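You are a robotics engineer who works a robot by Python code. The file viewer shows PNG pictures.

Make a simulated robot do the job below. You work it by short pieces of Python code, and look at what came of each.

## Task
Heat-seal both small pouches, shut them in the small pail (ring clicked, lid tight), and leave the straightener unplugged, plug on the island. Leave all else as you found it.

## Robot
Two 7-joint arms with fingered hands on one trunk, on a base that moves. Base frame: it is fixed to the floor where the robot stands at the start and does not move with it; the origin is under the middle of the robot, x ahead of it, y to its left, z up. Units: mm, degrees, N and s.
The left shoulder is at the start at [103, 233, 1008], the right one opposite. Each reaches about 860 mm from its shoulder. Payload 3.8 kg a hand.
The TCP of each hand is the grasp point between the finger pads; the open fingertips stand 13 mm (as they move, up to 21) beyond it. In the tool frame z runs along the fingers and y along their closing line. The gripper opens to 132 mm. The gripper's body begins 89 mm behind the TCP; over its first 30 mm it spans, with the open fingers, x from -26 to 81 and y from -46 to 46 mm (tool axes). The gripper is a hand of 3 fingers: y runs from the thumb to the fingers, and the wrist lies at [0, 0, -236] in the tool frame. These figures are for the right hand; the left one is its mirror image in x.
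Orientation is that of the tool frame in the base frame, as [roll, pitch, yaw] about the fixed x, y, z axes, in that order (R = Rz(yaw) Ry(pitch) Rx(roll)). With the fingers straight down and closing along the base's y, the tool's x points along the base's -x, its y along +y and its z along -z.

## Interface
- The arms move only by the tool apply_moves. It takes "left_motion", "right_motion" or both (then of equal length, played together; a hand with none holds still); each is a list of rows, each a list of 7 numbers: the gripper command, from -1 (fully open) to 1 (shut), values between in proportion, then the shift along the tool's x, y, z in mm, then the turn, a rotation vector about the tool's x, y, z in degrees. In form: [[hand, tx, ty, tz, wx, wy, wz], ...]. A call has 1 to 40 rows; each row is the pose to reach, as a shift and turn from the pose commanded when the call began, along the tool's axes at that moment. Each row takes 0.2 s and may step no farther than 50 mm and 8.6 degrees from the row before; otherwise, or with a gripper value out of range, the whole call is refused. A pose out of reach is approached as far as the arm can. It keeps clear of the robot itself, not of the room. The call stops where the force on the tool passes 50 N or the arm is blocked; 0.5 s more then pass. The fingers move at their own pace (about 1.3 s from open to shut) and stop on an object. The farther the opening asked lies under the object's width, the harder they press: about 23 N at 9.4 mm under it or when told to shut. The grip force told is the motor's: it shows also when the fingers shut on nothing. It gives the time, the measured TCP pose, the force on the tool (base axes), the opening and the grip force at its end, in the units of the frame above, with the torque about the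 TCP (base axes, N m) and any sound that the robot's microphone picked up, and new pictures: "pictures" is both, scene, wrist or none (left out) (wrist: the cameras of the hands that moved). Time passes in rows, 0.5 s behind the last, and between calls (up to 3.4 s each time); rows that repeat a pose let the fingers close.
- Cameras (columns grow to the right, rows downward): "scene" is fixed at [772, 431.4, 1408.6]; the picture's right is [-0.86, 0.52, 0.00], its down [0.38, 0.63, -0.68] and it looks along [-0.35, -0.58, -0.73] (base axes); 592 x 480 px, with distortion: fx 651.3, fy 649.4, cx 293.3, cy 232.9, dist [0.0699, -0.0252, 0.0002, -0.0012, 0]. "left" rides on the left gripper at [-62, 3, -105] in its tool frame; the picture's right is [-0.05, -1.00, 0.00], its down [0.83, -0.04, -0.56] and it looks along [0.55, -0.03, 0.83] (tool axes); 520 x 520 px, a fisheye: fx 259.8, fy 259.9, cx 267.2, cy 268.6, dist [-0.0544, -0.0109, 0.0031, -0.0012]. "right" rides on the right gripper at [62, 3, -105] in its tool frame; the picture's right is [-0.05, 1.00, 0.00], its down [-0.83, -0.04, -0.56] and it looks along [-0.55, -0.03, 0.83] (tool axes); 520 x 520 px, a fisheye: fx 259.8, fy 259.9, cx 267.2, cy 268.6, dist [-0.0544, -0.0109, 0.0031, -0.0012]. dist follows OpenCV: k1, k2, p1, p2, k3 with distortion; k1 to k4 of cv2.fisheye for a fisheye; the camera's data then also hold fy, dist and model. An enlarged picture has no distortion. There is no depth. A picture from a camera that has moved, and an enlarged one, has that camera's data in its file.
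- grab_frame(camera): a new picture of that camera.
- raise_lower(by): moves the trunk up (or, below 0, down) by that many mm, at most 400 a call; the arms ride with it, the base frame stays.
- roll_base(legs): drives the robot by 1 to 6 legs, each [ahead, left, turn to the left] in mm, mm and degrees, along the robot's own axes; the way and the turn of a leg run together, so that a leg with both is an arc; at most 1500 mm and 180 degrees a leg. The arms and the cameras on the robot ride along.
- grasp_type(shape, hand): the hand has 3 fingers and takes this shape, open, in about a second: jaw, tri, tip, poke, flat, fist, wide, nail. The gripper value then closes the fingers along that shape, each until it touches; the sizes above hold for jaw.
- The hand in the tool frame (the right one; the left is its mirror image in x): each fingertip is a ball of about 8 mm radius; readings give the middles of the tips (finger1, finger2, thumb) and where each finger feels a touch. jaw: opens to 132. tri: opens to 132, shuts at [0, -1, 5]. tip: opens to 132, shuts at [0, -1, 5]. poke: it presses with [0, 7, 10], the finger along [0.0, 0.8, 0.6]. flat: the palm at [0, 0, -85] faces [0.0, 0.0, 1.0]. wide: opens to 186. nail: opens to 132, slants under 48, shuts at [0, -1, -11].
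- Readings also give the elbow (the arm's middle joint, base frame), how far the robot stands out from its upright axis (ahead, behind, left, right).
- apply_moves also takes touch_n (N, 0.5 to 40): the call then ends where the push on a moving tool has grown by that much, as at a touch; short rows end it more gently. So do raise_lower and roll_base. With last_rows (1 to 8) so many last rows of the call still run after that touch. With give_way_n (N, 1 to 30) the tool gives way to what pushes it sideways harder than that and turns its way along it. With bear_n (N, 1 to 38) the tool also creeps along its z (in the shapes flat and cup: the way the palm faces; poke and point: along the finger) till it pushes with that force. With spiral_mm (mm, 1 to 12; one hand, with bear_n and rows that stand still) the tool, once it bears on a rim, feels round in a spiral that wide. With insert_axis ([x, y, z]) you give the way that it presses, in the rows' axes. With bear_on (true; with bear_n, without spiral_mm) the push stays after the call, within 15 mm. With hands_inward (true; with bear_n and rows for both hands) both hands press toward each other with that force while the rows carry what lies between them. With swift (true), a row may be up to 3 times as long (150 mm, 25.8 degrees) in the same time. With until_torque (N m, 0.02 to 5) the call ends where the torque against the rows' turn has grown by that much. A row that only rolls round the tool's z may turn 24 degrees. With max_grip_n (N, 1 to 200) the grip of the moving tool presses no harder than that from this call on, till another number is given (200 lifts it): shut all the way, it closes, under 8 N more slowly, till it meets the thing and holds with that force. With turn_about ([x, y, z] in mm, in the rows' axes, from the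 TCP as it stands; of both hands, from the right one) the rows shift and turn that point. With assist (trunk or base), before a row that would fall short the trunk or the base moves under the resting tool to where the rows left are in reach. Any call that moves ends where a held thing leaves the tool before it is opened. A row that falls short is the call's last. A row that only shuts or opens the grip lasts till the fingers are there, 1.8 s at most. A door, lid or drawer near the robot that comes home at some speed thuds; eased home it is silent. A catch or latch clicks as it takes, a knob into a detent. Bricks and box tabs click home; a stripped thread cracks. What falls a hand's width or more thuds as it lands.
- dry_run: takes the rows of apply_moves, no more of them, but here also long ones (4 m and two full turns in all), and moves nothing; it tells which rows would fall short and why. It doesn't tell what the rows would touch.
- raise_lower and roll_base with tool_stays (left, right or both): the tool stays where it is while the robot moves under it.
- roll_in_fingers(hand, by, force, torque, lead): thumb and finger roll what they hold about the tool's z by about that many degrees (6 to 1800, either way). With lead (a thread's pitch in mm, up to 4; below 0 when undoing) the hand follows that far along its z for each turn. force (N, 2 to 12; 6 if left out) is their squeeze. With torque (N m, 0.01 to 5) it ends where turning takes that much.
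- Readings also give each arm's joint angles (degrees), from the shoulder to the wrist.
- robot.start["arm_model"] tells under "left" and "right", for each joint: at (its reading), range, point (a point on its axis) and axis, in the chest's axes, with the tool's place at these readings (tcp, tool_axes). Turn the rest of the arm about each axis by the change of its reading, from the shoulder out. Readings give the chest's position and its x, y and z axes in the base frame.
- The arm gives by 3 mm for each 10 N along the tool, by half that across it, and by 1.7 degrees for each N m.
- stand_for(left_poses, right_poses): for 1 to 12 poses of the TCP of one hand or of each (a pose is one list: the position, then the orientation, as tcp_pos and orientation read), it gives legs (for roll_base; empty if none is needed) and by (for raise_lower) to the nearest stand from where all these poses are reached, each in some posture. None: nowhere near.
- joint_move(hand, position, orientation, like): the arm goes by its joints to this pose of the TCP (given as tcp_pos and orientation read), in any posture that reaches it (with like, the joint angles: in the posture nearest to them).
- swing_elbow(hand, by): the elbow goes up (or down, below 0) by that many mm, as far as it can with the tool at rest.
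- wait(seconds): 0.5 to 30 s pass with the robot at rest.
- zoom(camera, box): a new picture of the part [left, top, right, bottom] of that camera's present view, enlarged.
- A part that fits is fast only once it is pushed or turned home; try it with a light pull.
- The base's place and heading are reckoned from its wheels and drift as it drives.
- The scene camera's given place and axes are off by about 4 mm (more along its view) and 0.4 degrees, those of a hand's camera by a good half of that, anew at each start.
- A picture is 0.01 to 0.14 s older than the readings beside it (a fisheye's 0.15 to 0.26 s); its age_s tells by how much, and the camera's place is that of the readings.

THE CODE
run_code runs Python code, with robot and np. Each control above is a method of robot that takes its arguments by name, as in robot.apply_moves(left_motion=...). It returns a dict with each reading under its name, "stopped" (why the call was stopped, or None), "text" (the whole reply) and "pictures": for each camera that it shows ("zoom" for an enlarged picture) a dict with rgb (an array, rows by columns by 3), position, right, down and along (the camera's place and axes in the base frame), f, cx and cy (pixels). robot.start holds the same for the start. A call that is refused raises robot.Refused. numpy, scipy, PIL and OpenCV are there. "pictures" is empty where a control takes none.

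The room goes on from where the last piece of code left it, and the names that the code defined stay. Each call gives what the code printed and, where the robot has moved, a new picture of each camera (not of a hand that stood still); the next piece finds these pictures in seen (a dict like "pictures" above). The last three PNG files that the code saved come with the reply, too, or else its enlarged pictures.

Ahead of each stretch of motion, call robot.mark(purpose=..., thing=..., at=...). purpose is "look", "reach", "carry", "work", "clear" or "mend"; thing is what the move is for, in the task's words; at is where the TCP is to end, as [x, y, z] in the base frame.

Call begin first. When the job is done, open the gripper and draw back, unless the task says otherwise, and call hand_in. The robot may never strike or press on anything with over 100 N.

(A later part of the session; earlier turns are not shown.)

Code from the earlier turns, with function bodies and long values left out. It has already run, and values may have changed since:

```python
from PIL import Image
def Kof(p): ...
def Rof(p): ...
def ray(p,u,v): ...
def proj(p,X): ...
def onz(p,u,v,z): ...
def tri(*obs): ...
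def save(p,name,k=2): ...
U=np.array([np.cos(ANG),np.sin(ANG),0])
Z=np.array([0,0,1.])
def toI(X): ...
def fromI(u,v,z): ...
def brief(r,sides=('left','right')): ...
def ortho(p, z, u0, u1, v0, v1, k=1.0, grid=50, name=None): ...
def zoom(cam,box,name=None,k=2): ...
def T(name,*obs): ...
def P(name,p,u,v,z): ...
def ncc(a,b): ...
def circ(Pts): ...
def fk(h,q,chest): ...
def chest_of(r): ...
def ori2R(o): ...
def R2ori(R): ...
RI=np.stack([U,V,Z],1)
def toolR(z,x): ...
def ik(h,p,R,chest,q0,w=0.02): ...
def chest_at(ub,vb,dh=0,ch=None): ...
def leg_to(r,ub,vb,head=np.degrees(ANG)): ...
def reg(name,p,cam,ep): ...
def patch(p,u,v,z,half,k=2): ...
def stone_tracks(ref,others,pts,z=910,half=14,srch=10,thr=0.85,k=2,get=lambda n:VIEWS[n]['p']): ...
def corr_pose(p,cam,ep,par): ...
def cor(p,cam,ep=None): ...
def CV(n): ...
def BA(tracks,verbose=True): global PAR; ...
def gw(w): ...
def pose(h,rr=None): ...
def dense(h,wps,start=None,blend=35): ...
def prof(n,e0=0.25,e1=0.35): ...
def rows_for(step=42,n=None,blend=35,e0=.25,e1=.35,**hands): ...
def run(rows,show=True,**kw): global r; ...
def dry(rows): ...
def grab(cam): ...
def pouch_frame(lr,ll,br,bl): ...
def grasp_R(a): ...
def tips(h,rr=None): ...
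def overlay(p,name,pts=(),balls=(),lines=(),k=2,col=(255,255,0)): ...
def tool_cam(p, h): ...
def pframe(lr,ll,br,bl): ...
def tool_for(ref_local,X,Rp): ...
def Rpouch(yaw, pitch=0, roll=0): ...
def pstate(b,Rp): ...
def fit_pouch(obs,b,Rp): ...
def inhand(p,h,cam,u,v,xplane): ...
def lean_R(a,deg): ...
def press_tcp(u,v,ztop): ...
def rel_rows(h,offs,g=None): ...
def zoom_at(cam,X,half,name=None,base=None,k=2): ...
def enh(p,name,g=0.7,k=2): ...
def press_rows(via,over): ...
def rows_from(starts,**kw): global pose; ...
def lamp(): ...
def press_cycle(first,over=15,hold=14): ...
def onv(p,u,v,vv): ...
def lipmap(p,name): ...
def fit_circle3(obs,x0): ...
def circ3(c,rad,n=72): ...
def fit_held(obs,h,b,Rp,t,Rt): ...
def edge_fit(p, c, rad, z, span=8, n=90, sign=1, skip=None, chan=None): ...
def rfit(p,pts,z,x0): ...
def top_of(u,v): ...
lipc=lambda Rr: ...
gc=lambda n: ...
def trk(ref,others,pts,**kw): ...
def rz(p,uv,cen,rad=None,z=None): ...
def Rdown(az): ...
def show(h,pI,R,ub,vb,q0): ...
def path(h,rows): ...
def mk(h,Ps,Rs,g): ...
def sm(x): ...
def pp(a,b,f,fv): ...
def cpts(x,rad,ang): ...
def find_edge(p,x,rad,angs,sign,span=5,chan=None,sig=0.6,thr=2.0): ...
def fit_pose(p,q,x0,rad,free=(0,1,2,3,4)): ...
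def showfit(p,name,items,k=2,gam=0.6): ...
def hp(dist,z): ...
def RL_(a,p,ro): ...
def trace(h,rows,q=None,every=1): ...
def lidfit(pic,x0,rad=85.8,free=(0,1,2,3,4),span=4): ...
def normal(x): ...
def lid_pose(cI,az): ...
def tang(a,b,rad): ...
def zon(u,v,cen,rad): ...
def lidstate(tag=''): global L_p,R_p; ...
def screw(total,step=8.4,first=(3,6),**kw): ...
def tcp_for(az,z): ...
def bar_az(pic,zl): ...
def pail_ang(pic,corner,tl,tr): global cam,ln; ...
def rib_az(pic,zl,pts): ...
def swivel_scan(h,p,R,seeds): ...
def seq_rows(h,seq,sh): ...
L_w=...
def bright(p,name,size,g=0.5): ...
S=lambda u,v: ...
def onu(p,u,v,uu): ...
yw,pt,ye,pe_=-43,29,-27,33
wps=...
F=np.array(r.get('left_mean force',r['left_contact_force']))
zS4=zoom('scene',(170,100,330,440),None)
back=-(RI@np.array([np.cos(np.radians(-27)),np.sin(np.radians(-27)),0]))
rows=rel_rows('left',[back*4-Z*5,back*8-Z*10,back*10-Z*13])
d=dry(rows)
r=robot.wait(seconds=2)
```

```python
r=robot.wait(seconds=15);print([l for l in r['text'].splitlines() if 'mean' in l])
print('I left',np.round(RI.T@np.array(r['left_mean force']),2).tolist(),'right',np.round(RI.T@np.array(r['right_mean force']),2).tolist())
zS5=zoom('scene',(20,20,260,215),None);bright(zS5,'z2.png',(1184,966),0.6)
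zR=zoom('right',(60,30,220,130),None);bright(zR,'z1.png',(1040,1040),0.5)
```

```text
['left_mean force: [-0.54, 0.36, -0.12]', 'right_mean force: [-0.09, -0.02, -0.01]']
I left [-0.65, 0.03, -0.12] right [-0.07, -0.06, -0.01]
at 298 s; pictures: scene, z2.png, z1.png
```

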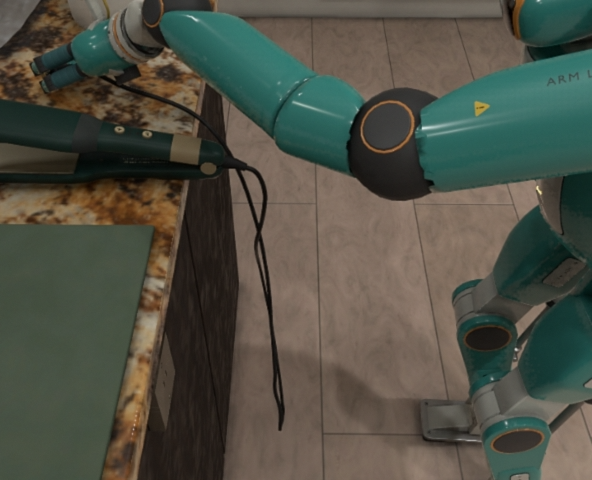

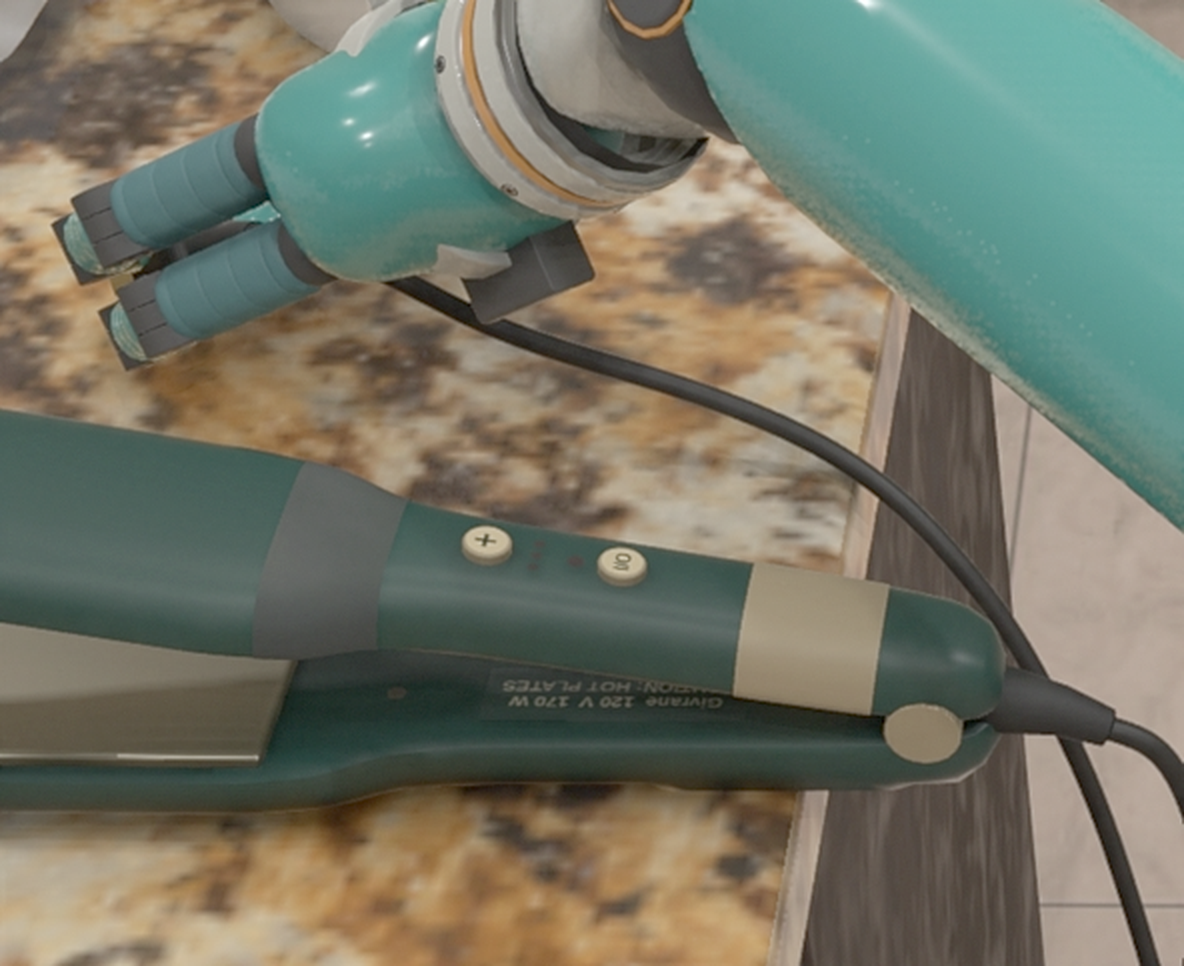

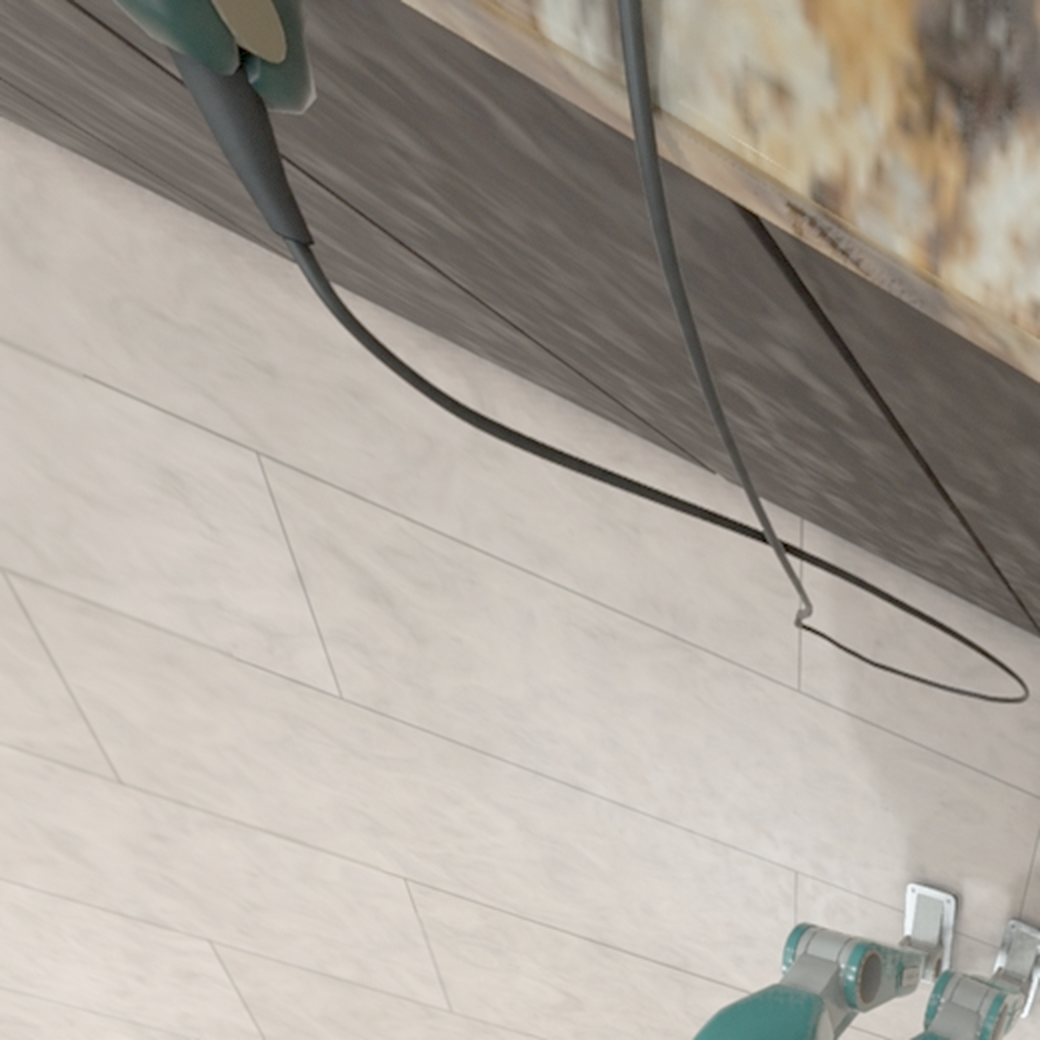

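```python
S_a=zS5;R_a2=zR
rows=rel_rows('left',[back*5,back*11,back*17,back*20])
run(rows,pictures='none')
r=robot.wait(seconds=6);print([l for l in r['text'].splitlines() if 'mean' in l or 'touch' in l])
print('I left',np.round(RI.T@np.array(r['left_mean force']),2).tolist(),'right',np.round(RI.T@np.array(r['right_mean force']),2).tolist())
zS6=zoom('scene',(20,20,260,215),None);bright(zS6,'z2.png',(1184,966),0.6)
zR2=zoom('right',(60,30,220,130),None);bright(zR2,'z1.png',(1040,1040),0.5)
```

```text
t 299.6 stopped None
left I [159.7  49.5 932.6] pos [637.3, -329.5, 932.6] ori [158.6, 53.8, 96.2] F [-1.0, 0.6, 0.1] T [0.02, -0.01, -0.02] w 19.8 gf 16.5 
   q [70.0, 10.1, -47.7, 61.0, -158.2, 46.8, -68.1] elbow [-214.4  362.7 1044. ]
base [101.5, 115.2, -31.1] chest [90.2, 125.4, 1181.3] trunk [-479.0, 2.0]
  > left_touch: [[-11.4, 11.4, 5.3], [5.9, 13.7, 4.3], [-1.3, -10.9, 3.1]]
['left_mean force: [-0.5, 0.24, -0.14]', 'left_touch: [[-11.7, 11.8, 4.9], [6.0, 14.4, 2.4], [-1.4, -10.8, 3.7]]', 'right_mean force: [0.1, 0.01, -0.13]']
I left [-0.55, -0.05, -0.14] right [0.08, 0.06, -0.13]
at 306 s; pictures: scene, left, z2.png, z1.png
```

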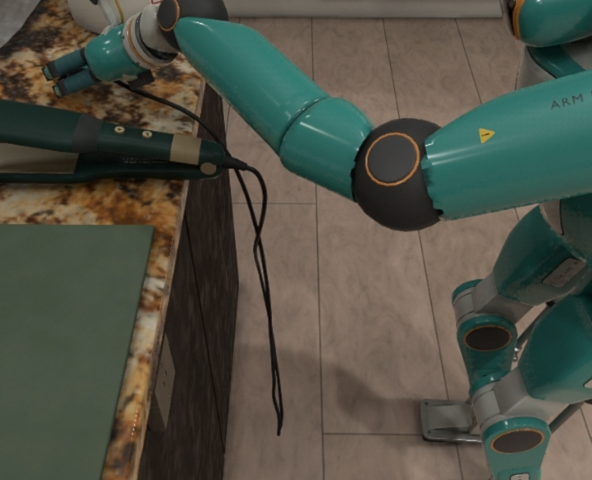

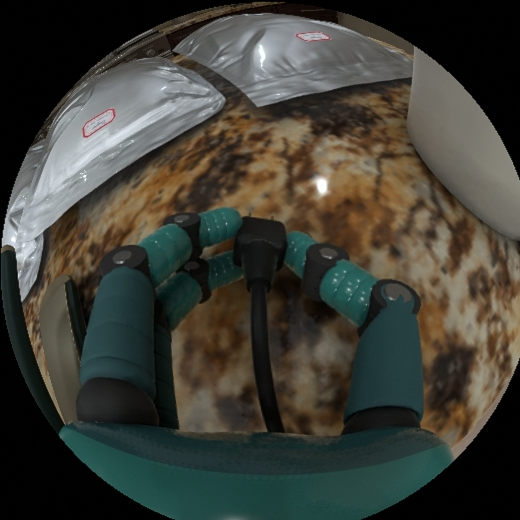

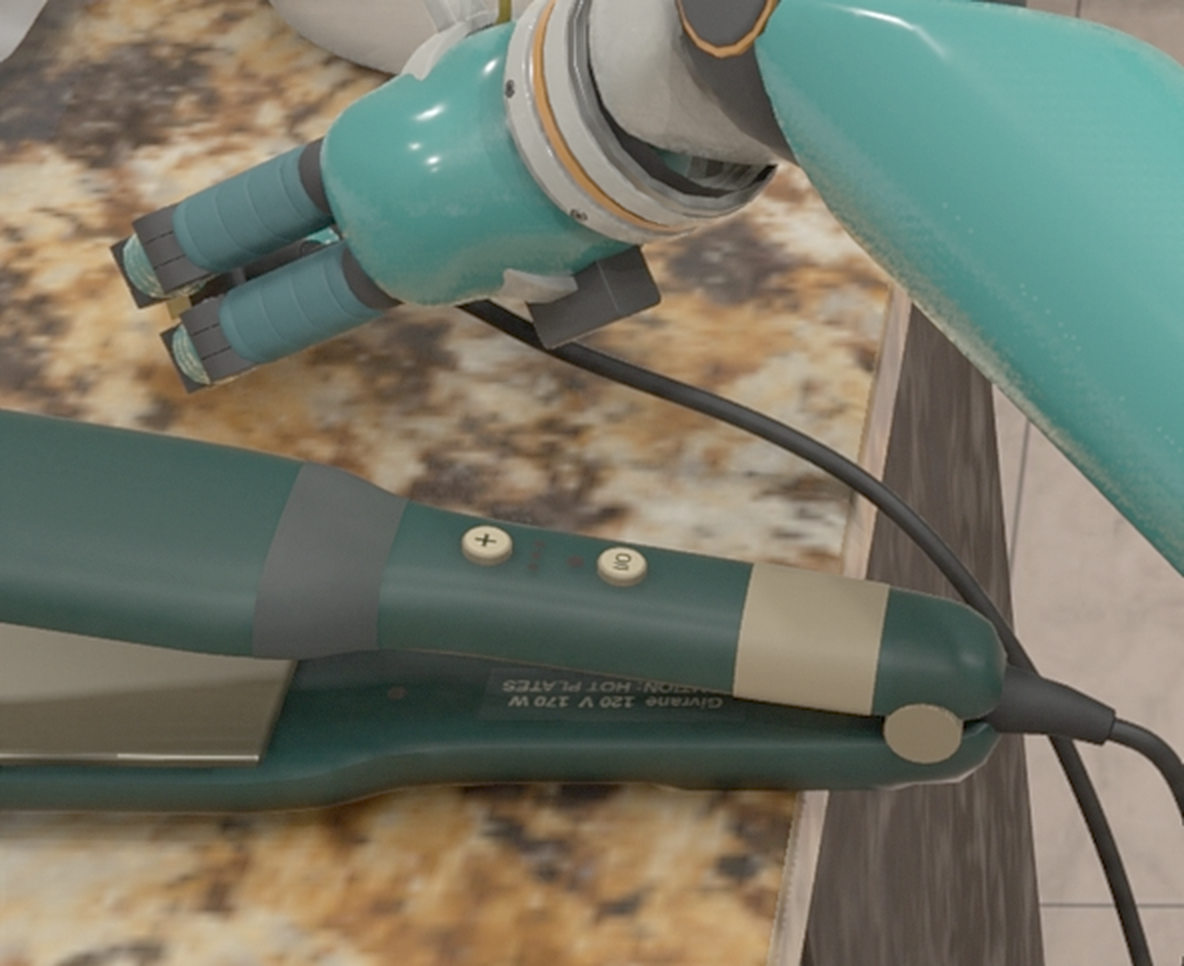

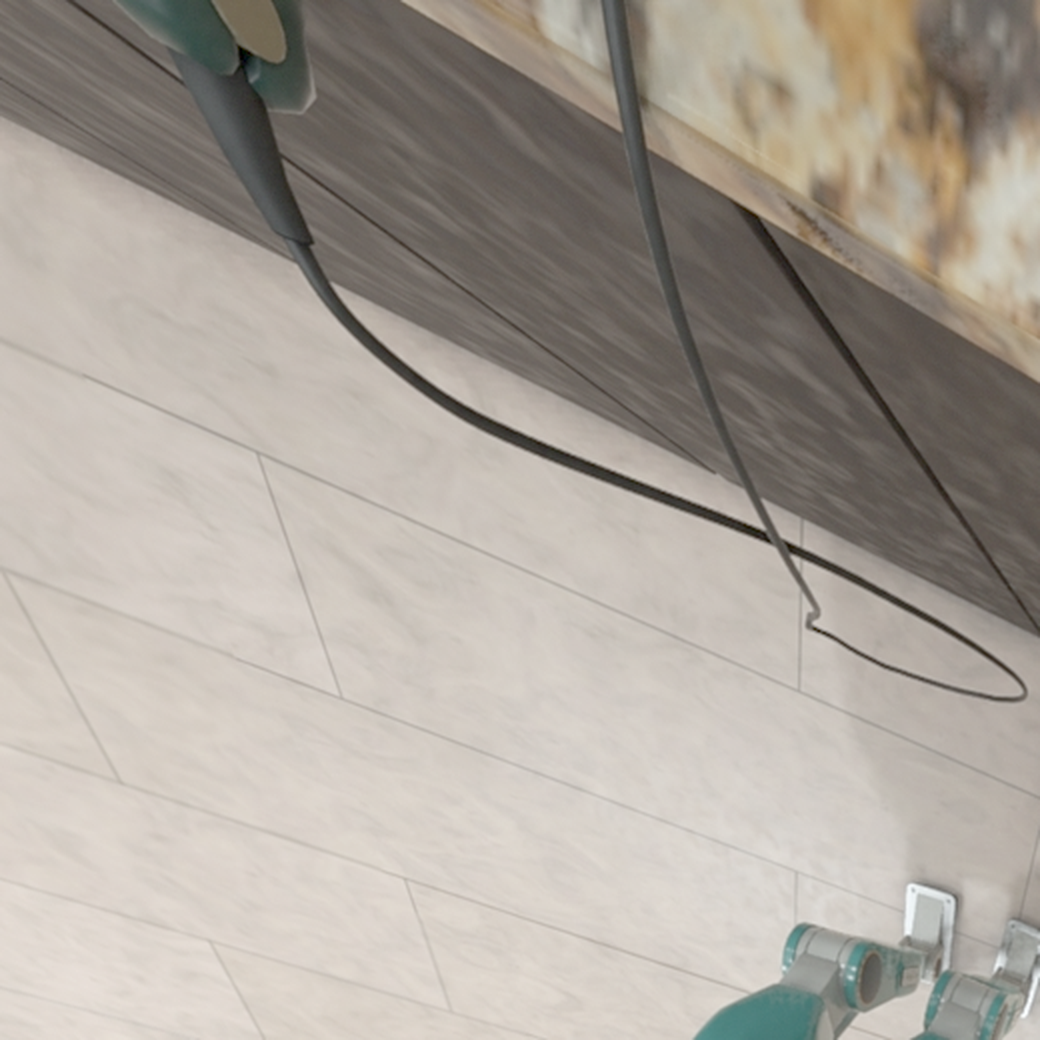

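```python
zS7=zoom('scene',(170,105,330,450),None);bright(zS7,'z2.png',(1184,966),0.6)
zR3=zoom('right',(60,30,220,130),None)
Rfull=grab('right');bright(Rfull,'r.png',(1040,1040),0.6)
cr=cor(zR3,'r');cs=cor(zS7,'s');cs['position']=cs['position']-U*4.9
print('right cam',toI(cr['position']),'nadir px',proj(cr,[cr['position']-Z*1000])*2)
for nm,px in (('kink',(812,622)),('tip',(1026,692)),('mid',(900,670)),('cross',(778,540))):
    print(nm,[np.round(toI(onz(cr,px[0]/2,px[1]/2,z))).tolist() for z in (0,200,400,600,750)])
```

```text
right cam [-111.7 -110.7 1228.5] nadir px [[1152.6  801.6]]
kink [[-79.0, 508.0, -0.0], [-85.0, 407.0, 200.0], [-90.0, 307.0, 400.0], [-95.0, 206.0, 600.0], [-99.0, 130.0, 750.0]]
tip [[-40.0, 154.0, 0.0], [-52.0, 111.0, 200.0], [-63.0, 68.0, 400.0], [-75.0, 25.0, 600.0], [-84.0, -8.0, 750.0]]
mid [[-89.0, 364.0, 0.0], [-93.0, 287.0, 200.0], [-96.0, 210.0, 400.0], [-100.0, 132.0, 600.0], [-103.0, 74.0, 750.0]]
cross [[1.0, 561.0, 0.0], [-18.0, 452.0, 200.0], [-36.0, 342.0, 400.0], [-54.0, 233.0, 600.0], [-68.0, 151.0, 750.0]]
at 306 s; pictures: z2.png, r.png
```

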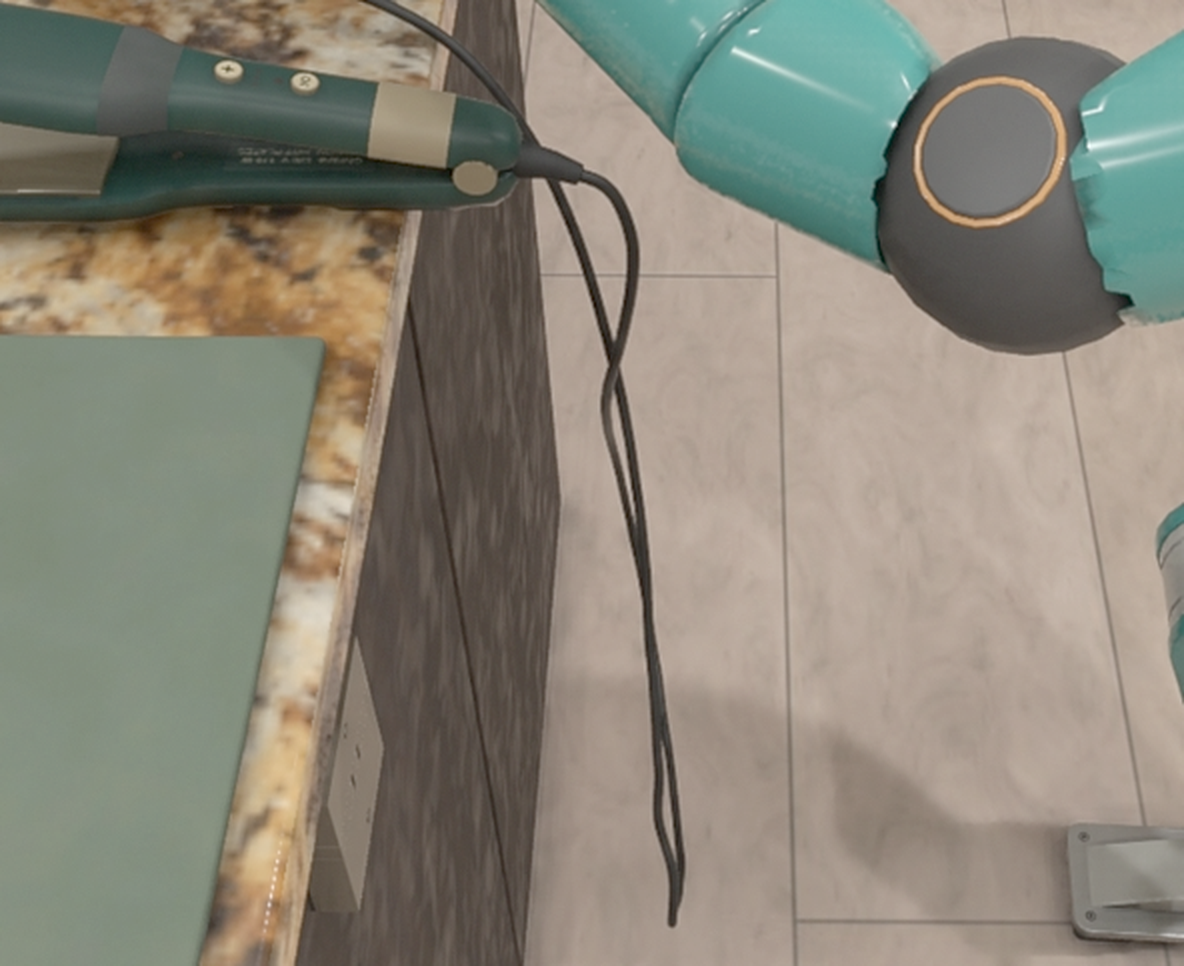

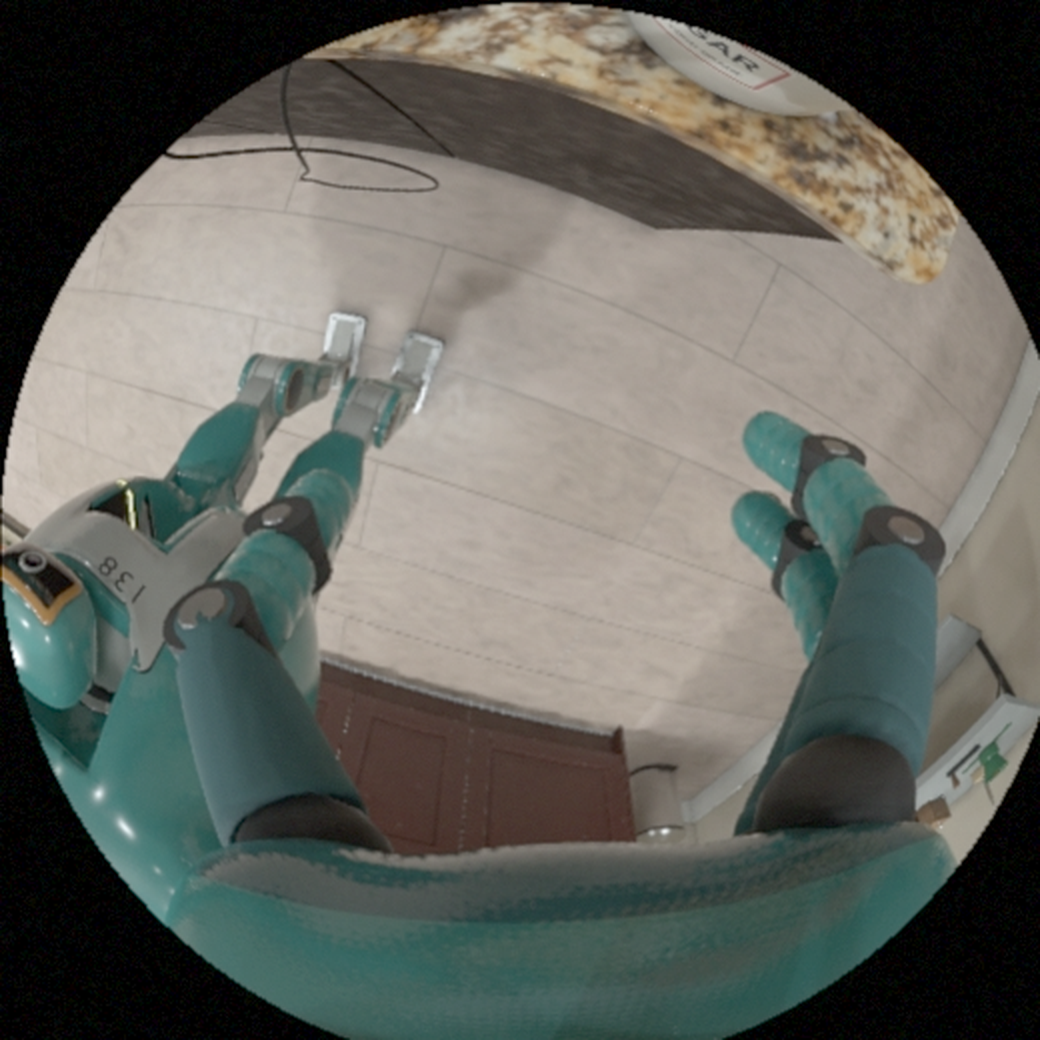

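```python
for dist in (62,54,46):
    rows=rel_rows('left',[-back*dist*f for f in (.12,.35,.62,.85,1)])
    d=robot.dry_run(**rows)['text'].splitlines()[0];print(dist,d)
    if 'every row' in d: break
run(rows,pictures='none')
for s in (1,2,3,5):
    r=robot.wait(seconds=s);print(s,'I left',np.round(RI.T@np.array(r['left_mean force']),2).tolist(),'single',np.round(RI.T@np.array(r['left_contact_force']),1).tolist())
zS6=zoom('scene',(0,10,240,205),None);bright(zS6,'z2.png',(1184,966),0.6)
```

```text
62 every row is in reach
t 307.0 stopped None
left I [214.4  22.5 932.1] pos [670.0, -381.0, 932.1] ori [158.4, 54.2, 95.9] F [-1.0, 0.3, -0.8] T [0.0, 0.01, 0.06] w 19.0 gf 15.8 
   q [87.1, -5.9, -44.8, 13.9, -138.9, 25.4, -89.2] elbow [-221.4  252.8 1118.5]
base [101.5, 115.2, -31.1] chest [90.1, 125.5, 1181.3] trunk [-479.0, 2.0]
  > left_touch: [[-10.8, 11.5, 4.9], [6.1, 13.5, 4.0], [-1.2, -10.7, 2.7]]
1 I left [-0.83, 0.16, -0.21] single [-1.0, 0.2, -0.4]
2 I left [-0.83, 0.28, -0.29] single [-0.8, 0.1, 0.6]
3 I left [-0.66, 0.03, -0.24] single [-0.9, 0.3, -0.8]
5 I left [-0.85, 0.17, -0.04] single [-1.1, 0.0, -0.2]
at 318 s; pictures: scene, left, z2.png
```

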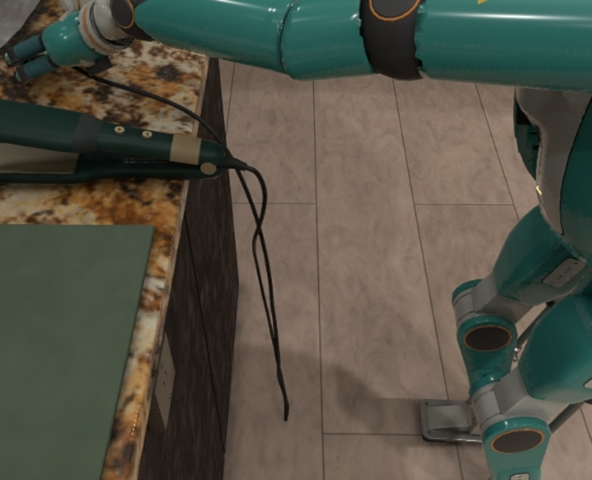

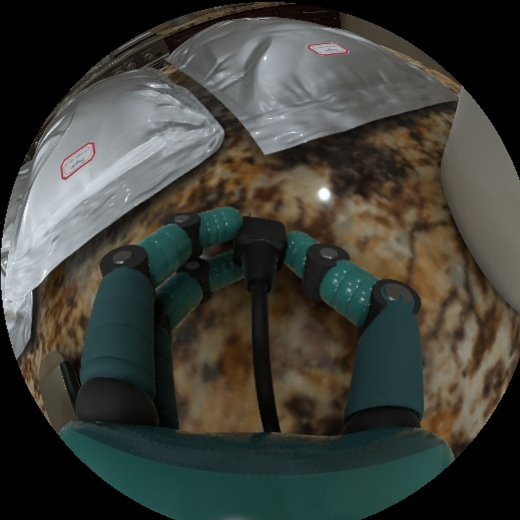

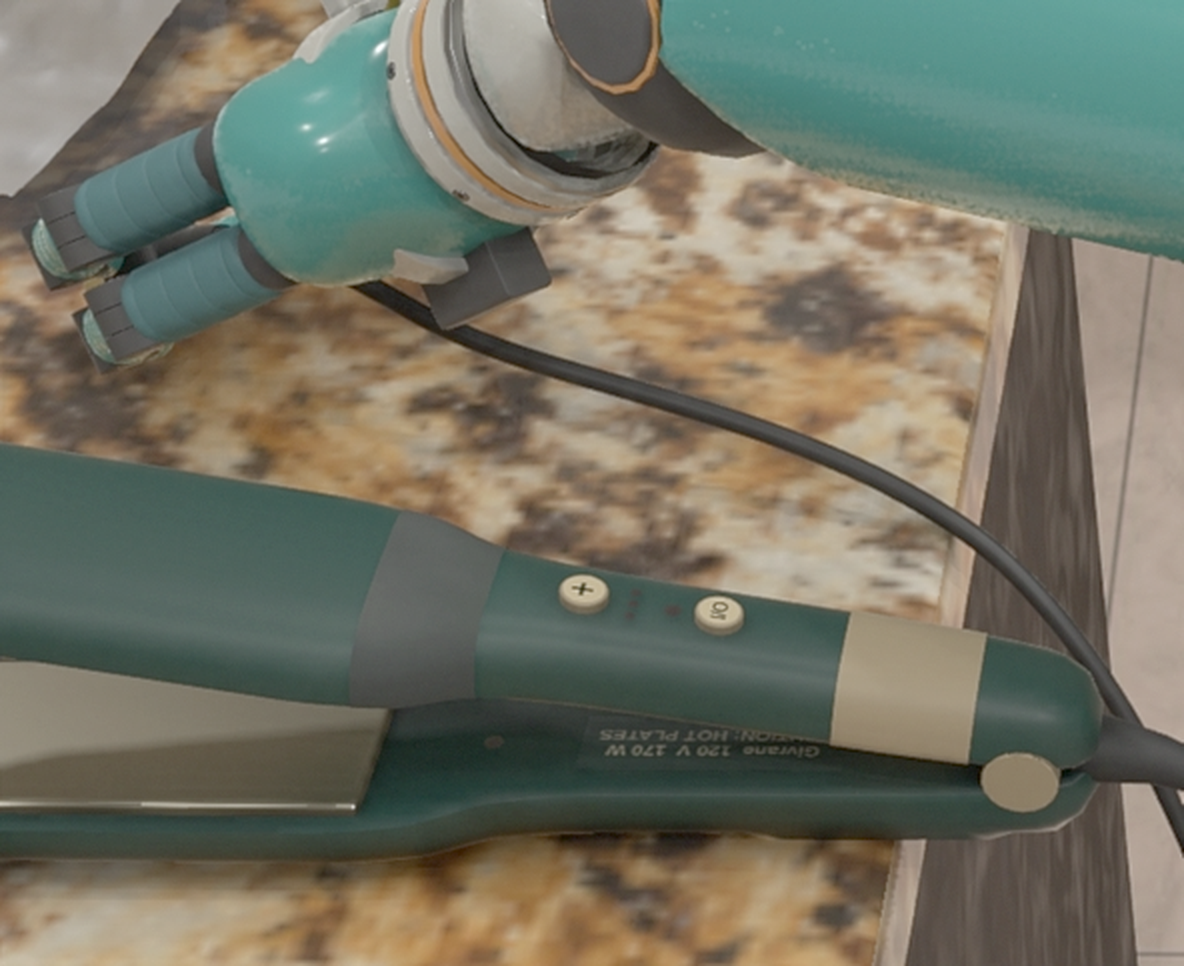

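```python
run(rel_rows('left',[back*2,back*4,back*4]),max_grip_n=4,pictures='none')
r=robot.wait(seconds=8);print('I left',np.round(RI.T@np.array(r['left_mean force']),2).tolist(),'right',np.round(RI.T@np.array(r['right_mean force']),2).tolist(),r['left_finger_force'],r['left_touch'])
zL5=zoom('left',(175,170,355,330),None);bright(zL5,'z1.png',(1040,1040),0.5)
zR5=zoom('right',(100,0,260,60),None);bright(zR5,'z2.png',(1040,1040),0.6)
```

```text
t 318.8 stopped None
left I [209.6  24.4 931.4] pos [666.9, -376.9, 931.4] ori [158.3, 54.1, 95.8] F [-0.2, 0.3, -0.1] T [0.02, 0.02, 0.0] w 18.5 gf 4.2 
   q [84.0, -2.6, -47.0, 22.9, -144.1, 29.1, -82.4] elbow [-210.8  273.2 1105.7]
base [101.5, 115.2, -31.1] chest [90.0, 125.2, 1181.3] trunk [-479.0, 2.0]
  > left_touch: [[-10.9, 12.1, 4.2], [5.4, 13.7, 5.6], [-1.1, -10.8, 4.1]]
I left [-0.66, 0.1, -0.25] right [0.07, -0.05, 0.0] 3.4 [[-11.4, 12.3, 6.1], [5.2, 13.7, 4.5], [-1.3, -10.2, 3.8]]
at 327 s; pictures: scene, left, z1.png, z2.png
```

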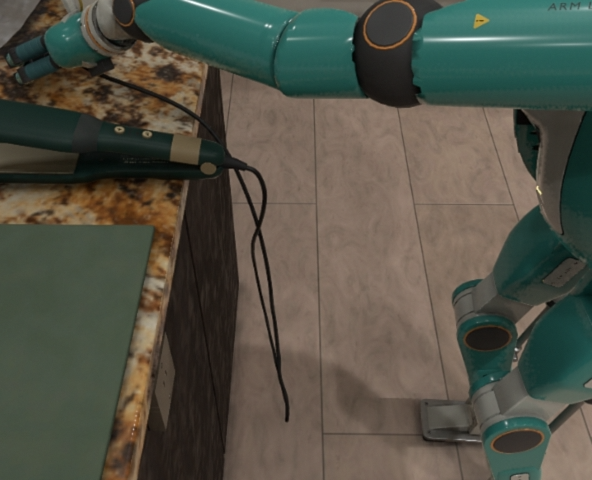

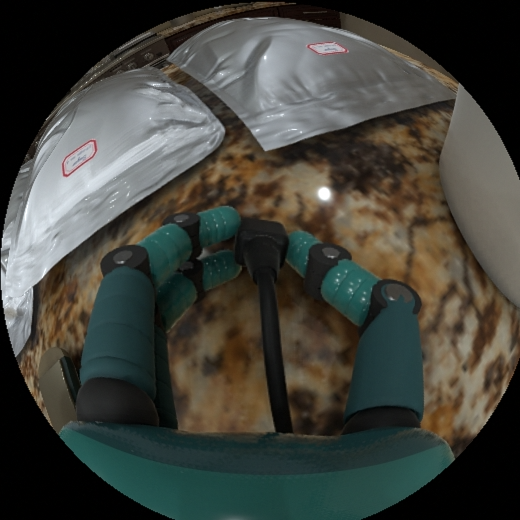

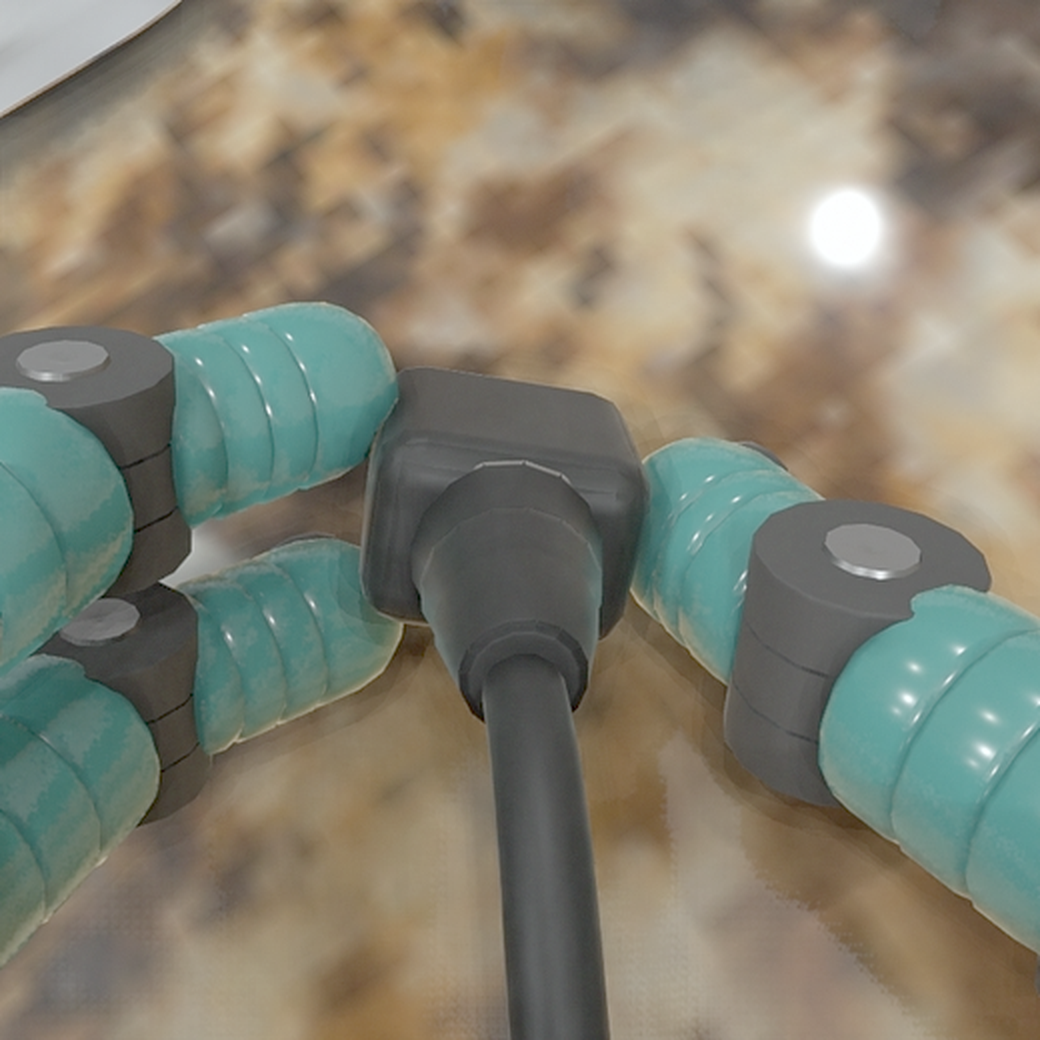

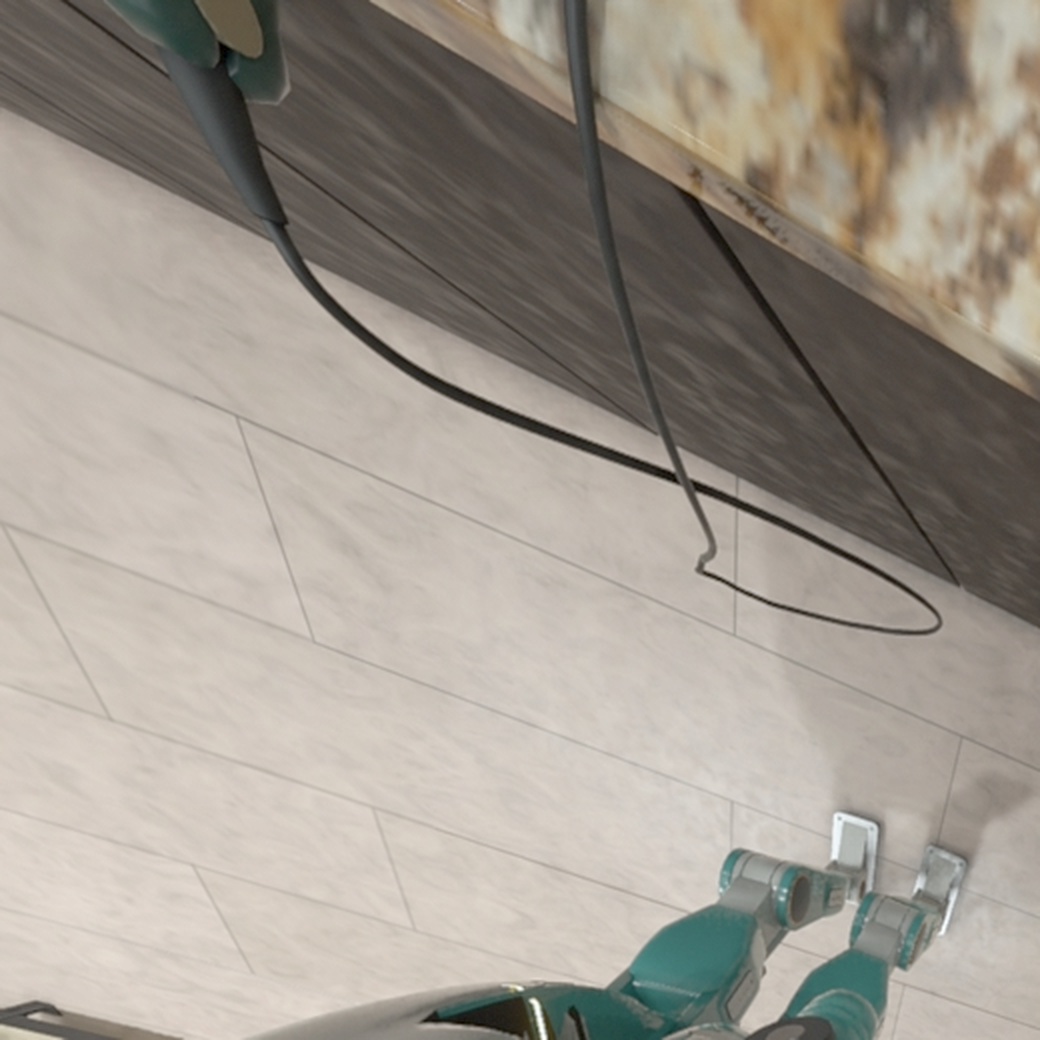

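```python
Rn=grab('right');rn=cor(Rn,'r');lw=cor(L_w,'l')
print('before unplugging, right cam tip',[np.round(toI(onz(rn,180,88,z))).tolist() for z in (0,100,200,300,400)])
for px in [(522,800),(528,845),(545,864),(620,870),(660,855),(698,836)]:
    print(px,[np.round(toI(onz(lw,px[0]/2,px[1]/2,z))).tolist() for z in (0,100,200,300,400)])
zR6=zoom('right',(80,25,230,105),None);zS8=zoom('scene',(185,100,335,440),None)
bright(zR6,'z1.png',(1040,1040),0.6);bright(zS8,'z2.png',(1184,966),0.6)
im=Image.fromarray(np.clip((L_w['rgb']/255.)**.5*255,0,255).astype('uint8')).crop((200,330,420,460)).resize((1100,650),Image.LANCZOS);im.save('z3.png')
```

```text
before unplugging, right cam tip [[-58.0, 352.0, 0.0], [-62.0, 314.0, 100.0], [-66.0, 277.0, 200.0], [-71.0, 239.0, 300.0], [-75.0, 201.0, 400.0]]
(522, 800) [[95.0, 388.0, 0.0], [64.0, 391.0, 100.0], [33.0, 394.0, 200.0], [2.0, 396.0, 300.0], [-29.0, 399.0, 400.0]]
(528, 845) [[7.0, 377.0, 0.0], [-14.0, 381.0, 100.0], [-36.0, 385.0, 200.0], [-57.0, 389.0, 300.0], [-78.0, 393.0, 400.0]]
(545, 864) [[-30.0, 347.0, 0.0], [-47.0, 355.0, 100.0], [-64.0, 362.0, 200.0], [-81.0, 369.0, 300.0], [-98.0, 376.0, 400.0]]
(620, 870) [[-46.0, 219.0, 0.0], [-61.0, 240.0, 100.0], [-76.0, 262.0, 200.0], [-92.0, 283.0, 300.0], [-107.0, 305.0, 400.0]]
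(660, 855) [[-22.0, 146.0, 0.0], [-40.0, 175.0, 100.0], [-58.0, 205.0, 200.0], [-76.0, 235.0, 300.0], [-94.0, 264.0, 400.0]]
(698, 836) [[8.0, 71.0, 0.0], [-14.0, 109.0, 100.0], [-35.0, 146.0, 200.0], [-56.0, 184.0, 300.0], [-78.0, 222.0, 400.0]]
at 327 s; pictures: z1.png, z2.png, z3.png
```

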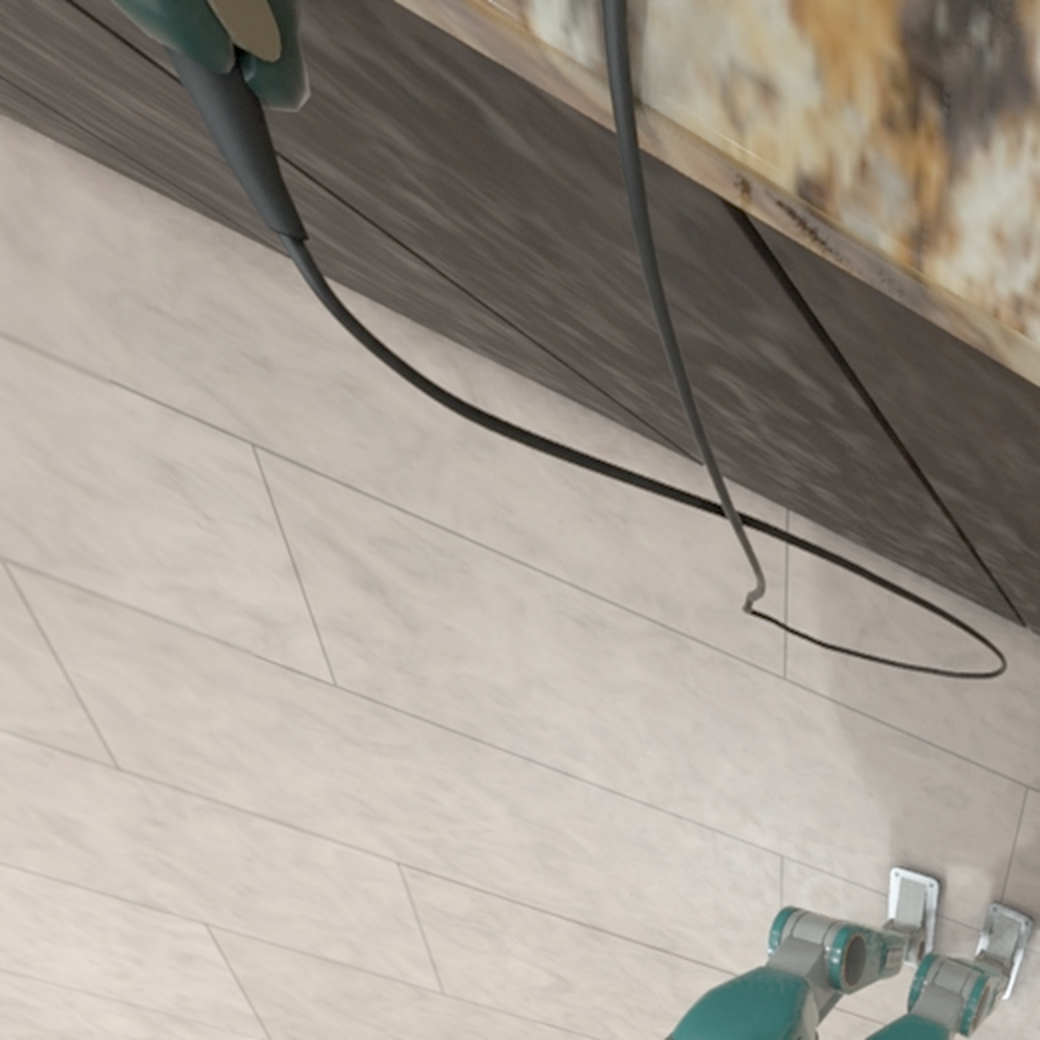

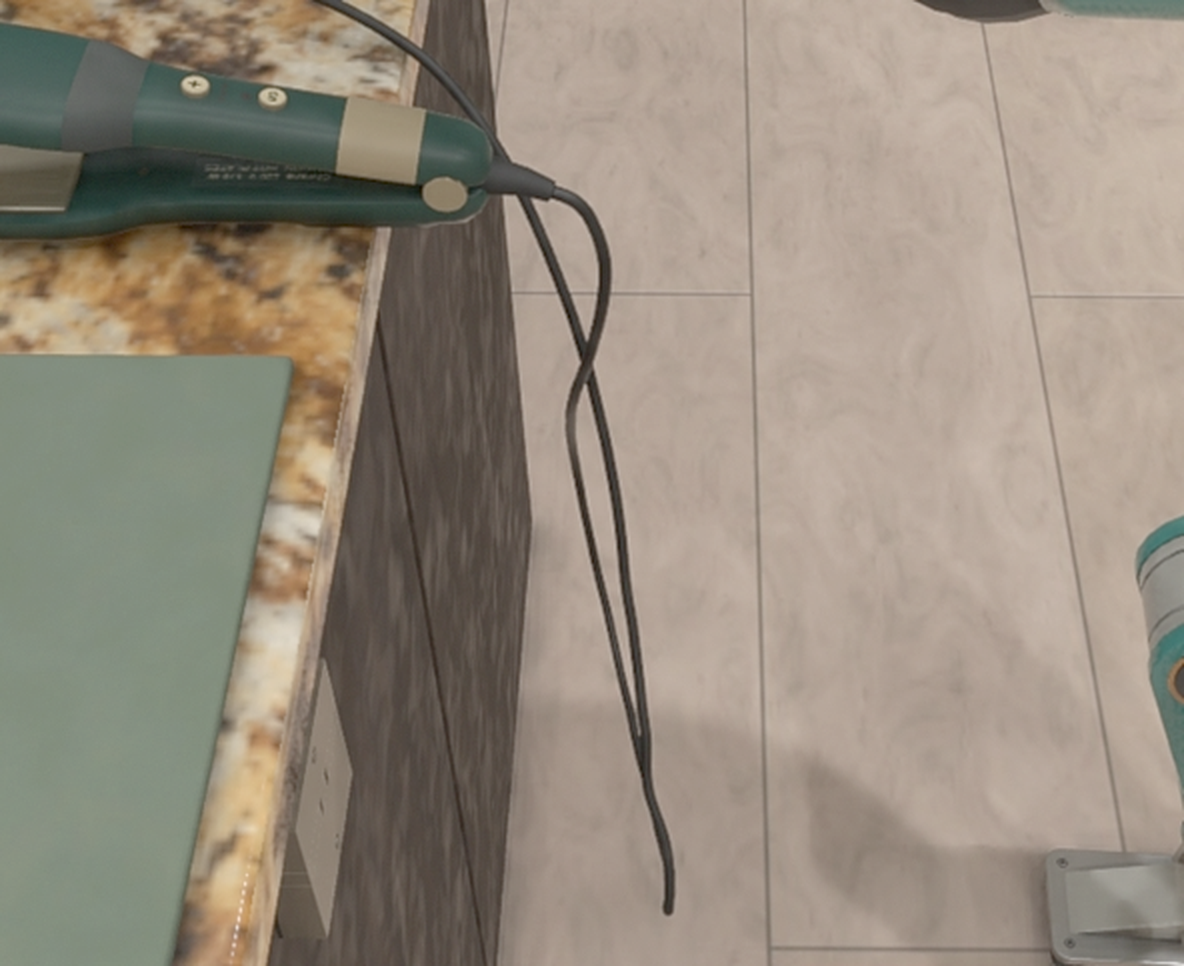

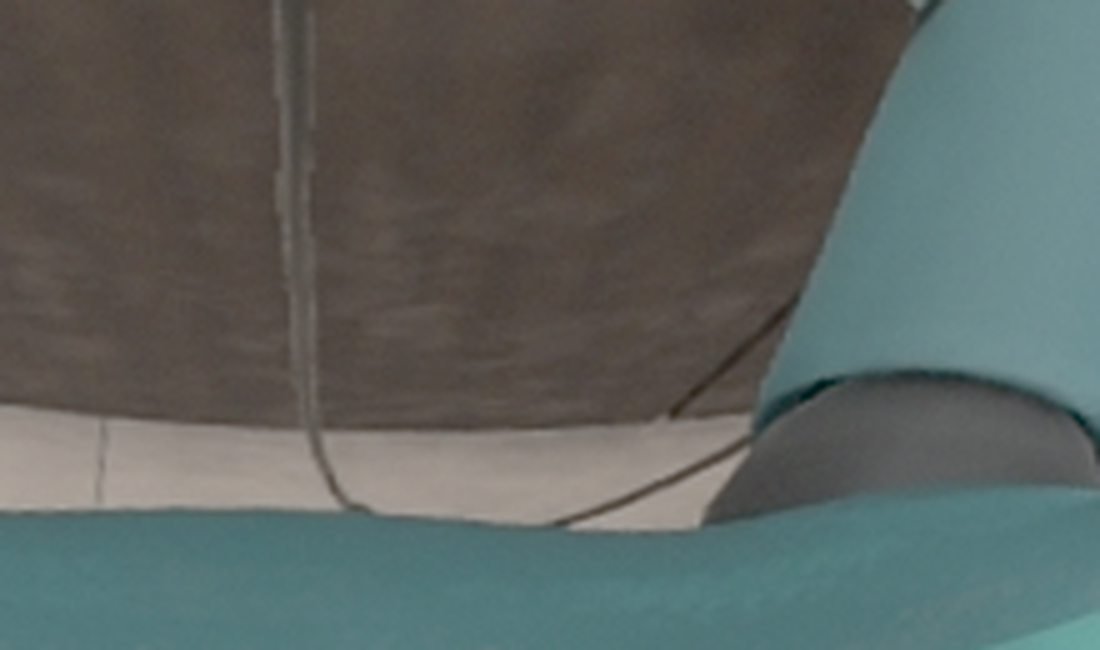

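```python
robot.mark(purpose='look',thing='plug and cord',at=[float(x) for x in pose('left')[0]])
run(rel_rows('left',[back*5,back*10,back*15]),max_grip_n=14,touch_n=0.5,pictures='none')
u1=toI(pose('left')[0])
run(rel_rows('left',[-back*x for x in (5,10,15,18)]),touch_n=0.6,pictures='none')
u2=toI(pose('left')[0]);print(u1,u2)
r=robot.wait(seconds=2);print('I left',np.round(RI.T@np.array(r['left_mean force']),2).tolist())
```

```text
t 327.8 stopped None
left I [197.4  31.5 931. ] pos [660.1, -364.5, 931.0] ori [158.2, 54.1, 95.8] F [0.2, 0.3, -0.2] T [0.02, -0.01, 0.0] w 18.0 gf 9.6 
   q [78.6, 3.1, -48.8, 38.9, -151.1, 35.9, -73.8] elbow [-209.1  313.5 1083.4]
base [101.5, 115.2, -31.1] chest [90.2, 125.5, 1181.3] trunk [-479.0, 2.0]
  > left_touch: [[-11.2, 12.8, 5.4], [4.7, 14.1, 5.3], [-1.0, -10.3, 3.3]]
t 328.6 stopped stopped in row 2 (left hand): the force on the tool changed by as much as was asked; the commanded pose now lies on the row's line, as far along as the tool got
left I [197.9  31.4 930.8] pos [660.5, -364.8, 930.8] ori [158.2, 54.1, 95.8] F [-0.5, -1.1, 0.5] T [0.03, -0.02, 0.06] w 18.0 gf 9.7 
   q [78.8, 3.0, -48.9, 38.5, -150.8, 35.7, -74.0] elbow [-210.8  309.4 1083.7]
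base [101.6, 115.2, -31.1] chest [90.2, 125.4, 1181.3] trunk [-479.0, 2.0]
  > left_touch: [[-11.5, 13.2, 6.2], [5.7, 13.6, 4.9], [-1.2, -10.4, 3.6]]
[197.4  31.5 931. ] [197.9  31.4 930.8]
I left [-0.44, 0.12, 0.15]
at 331 s; pictures: scene, left
```

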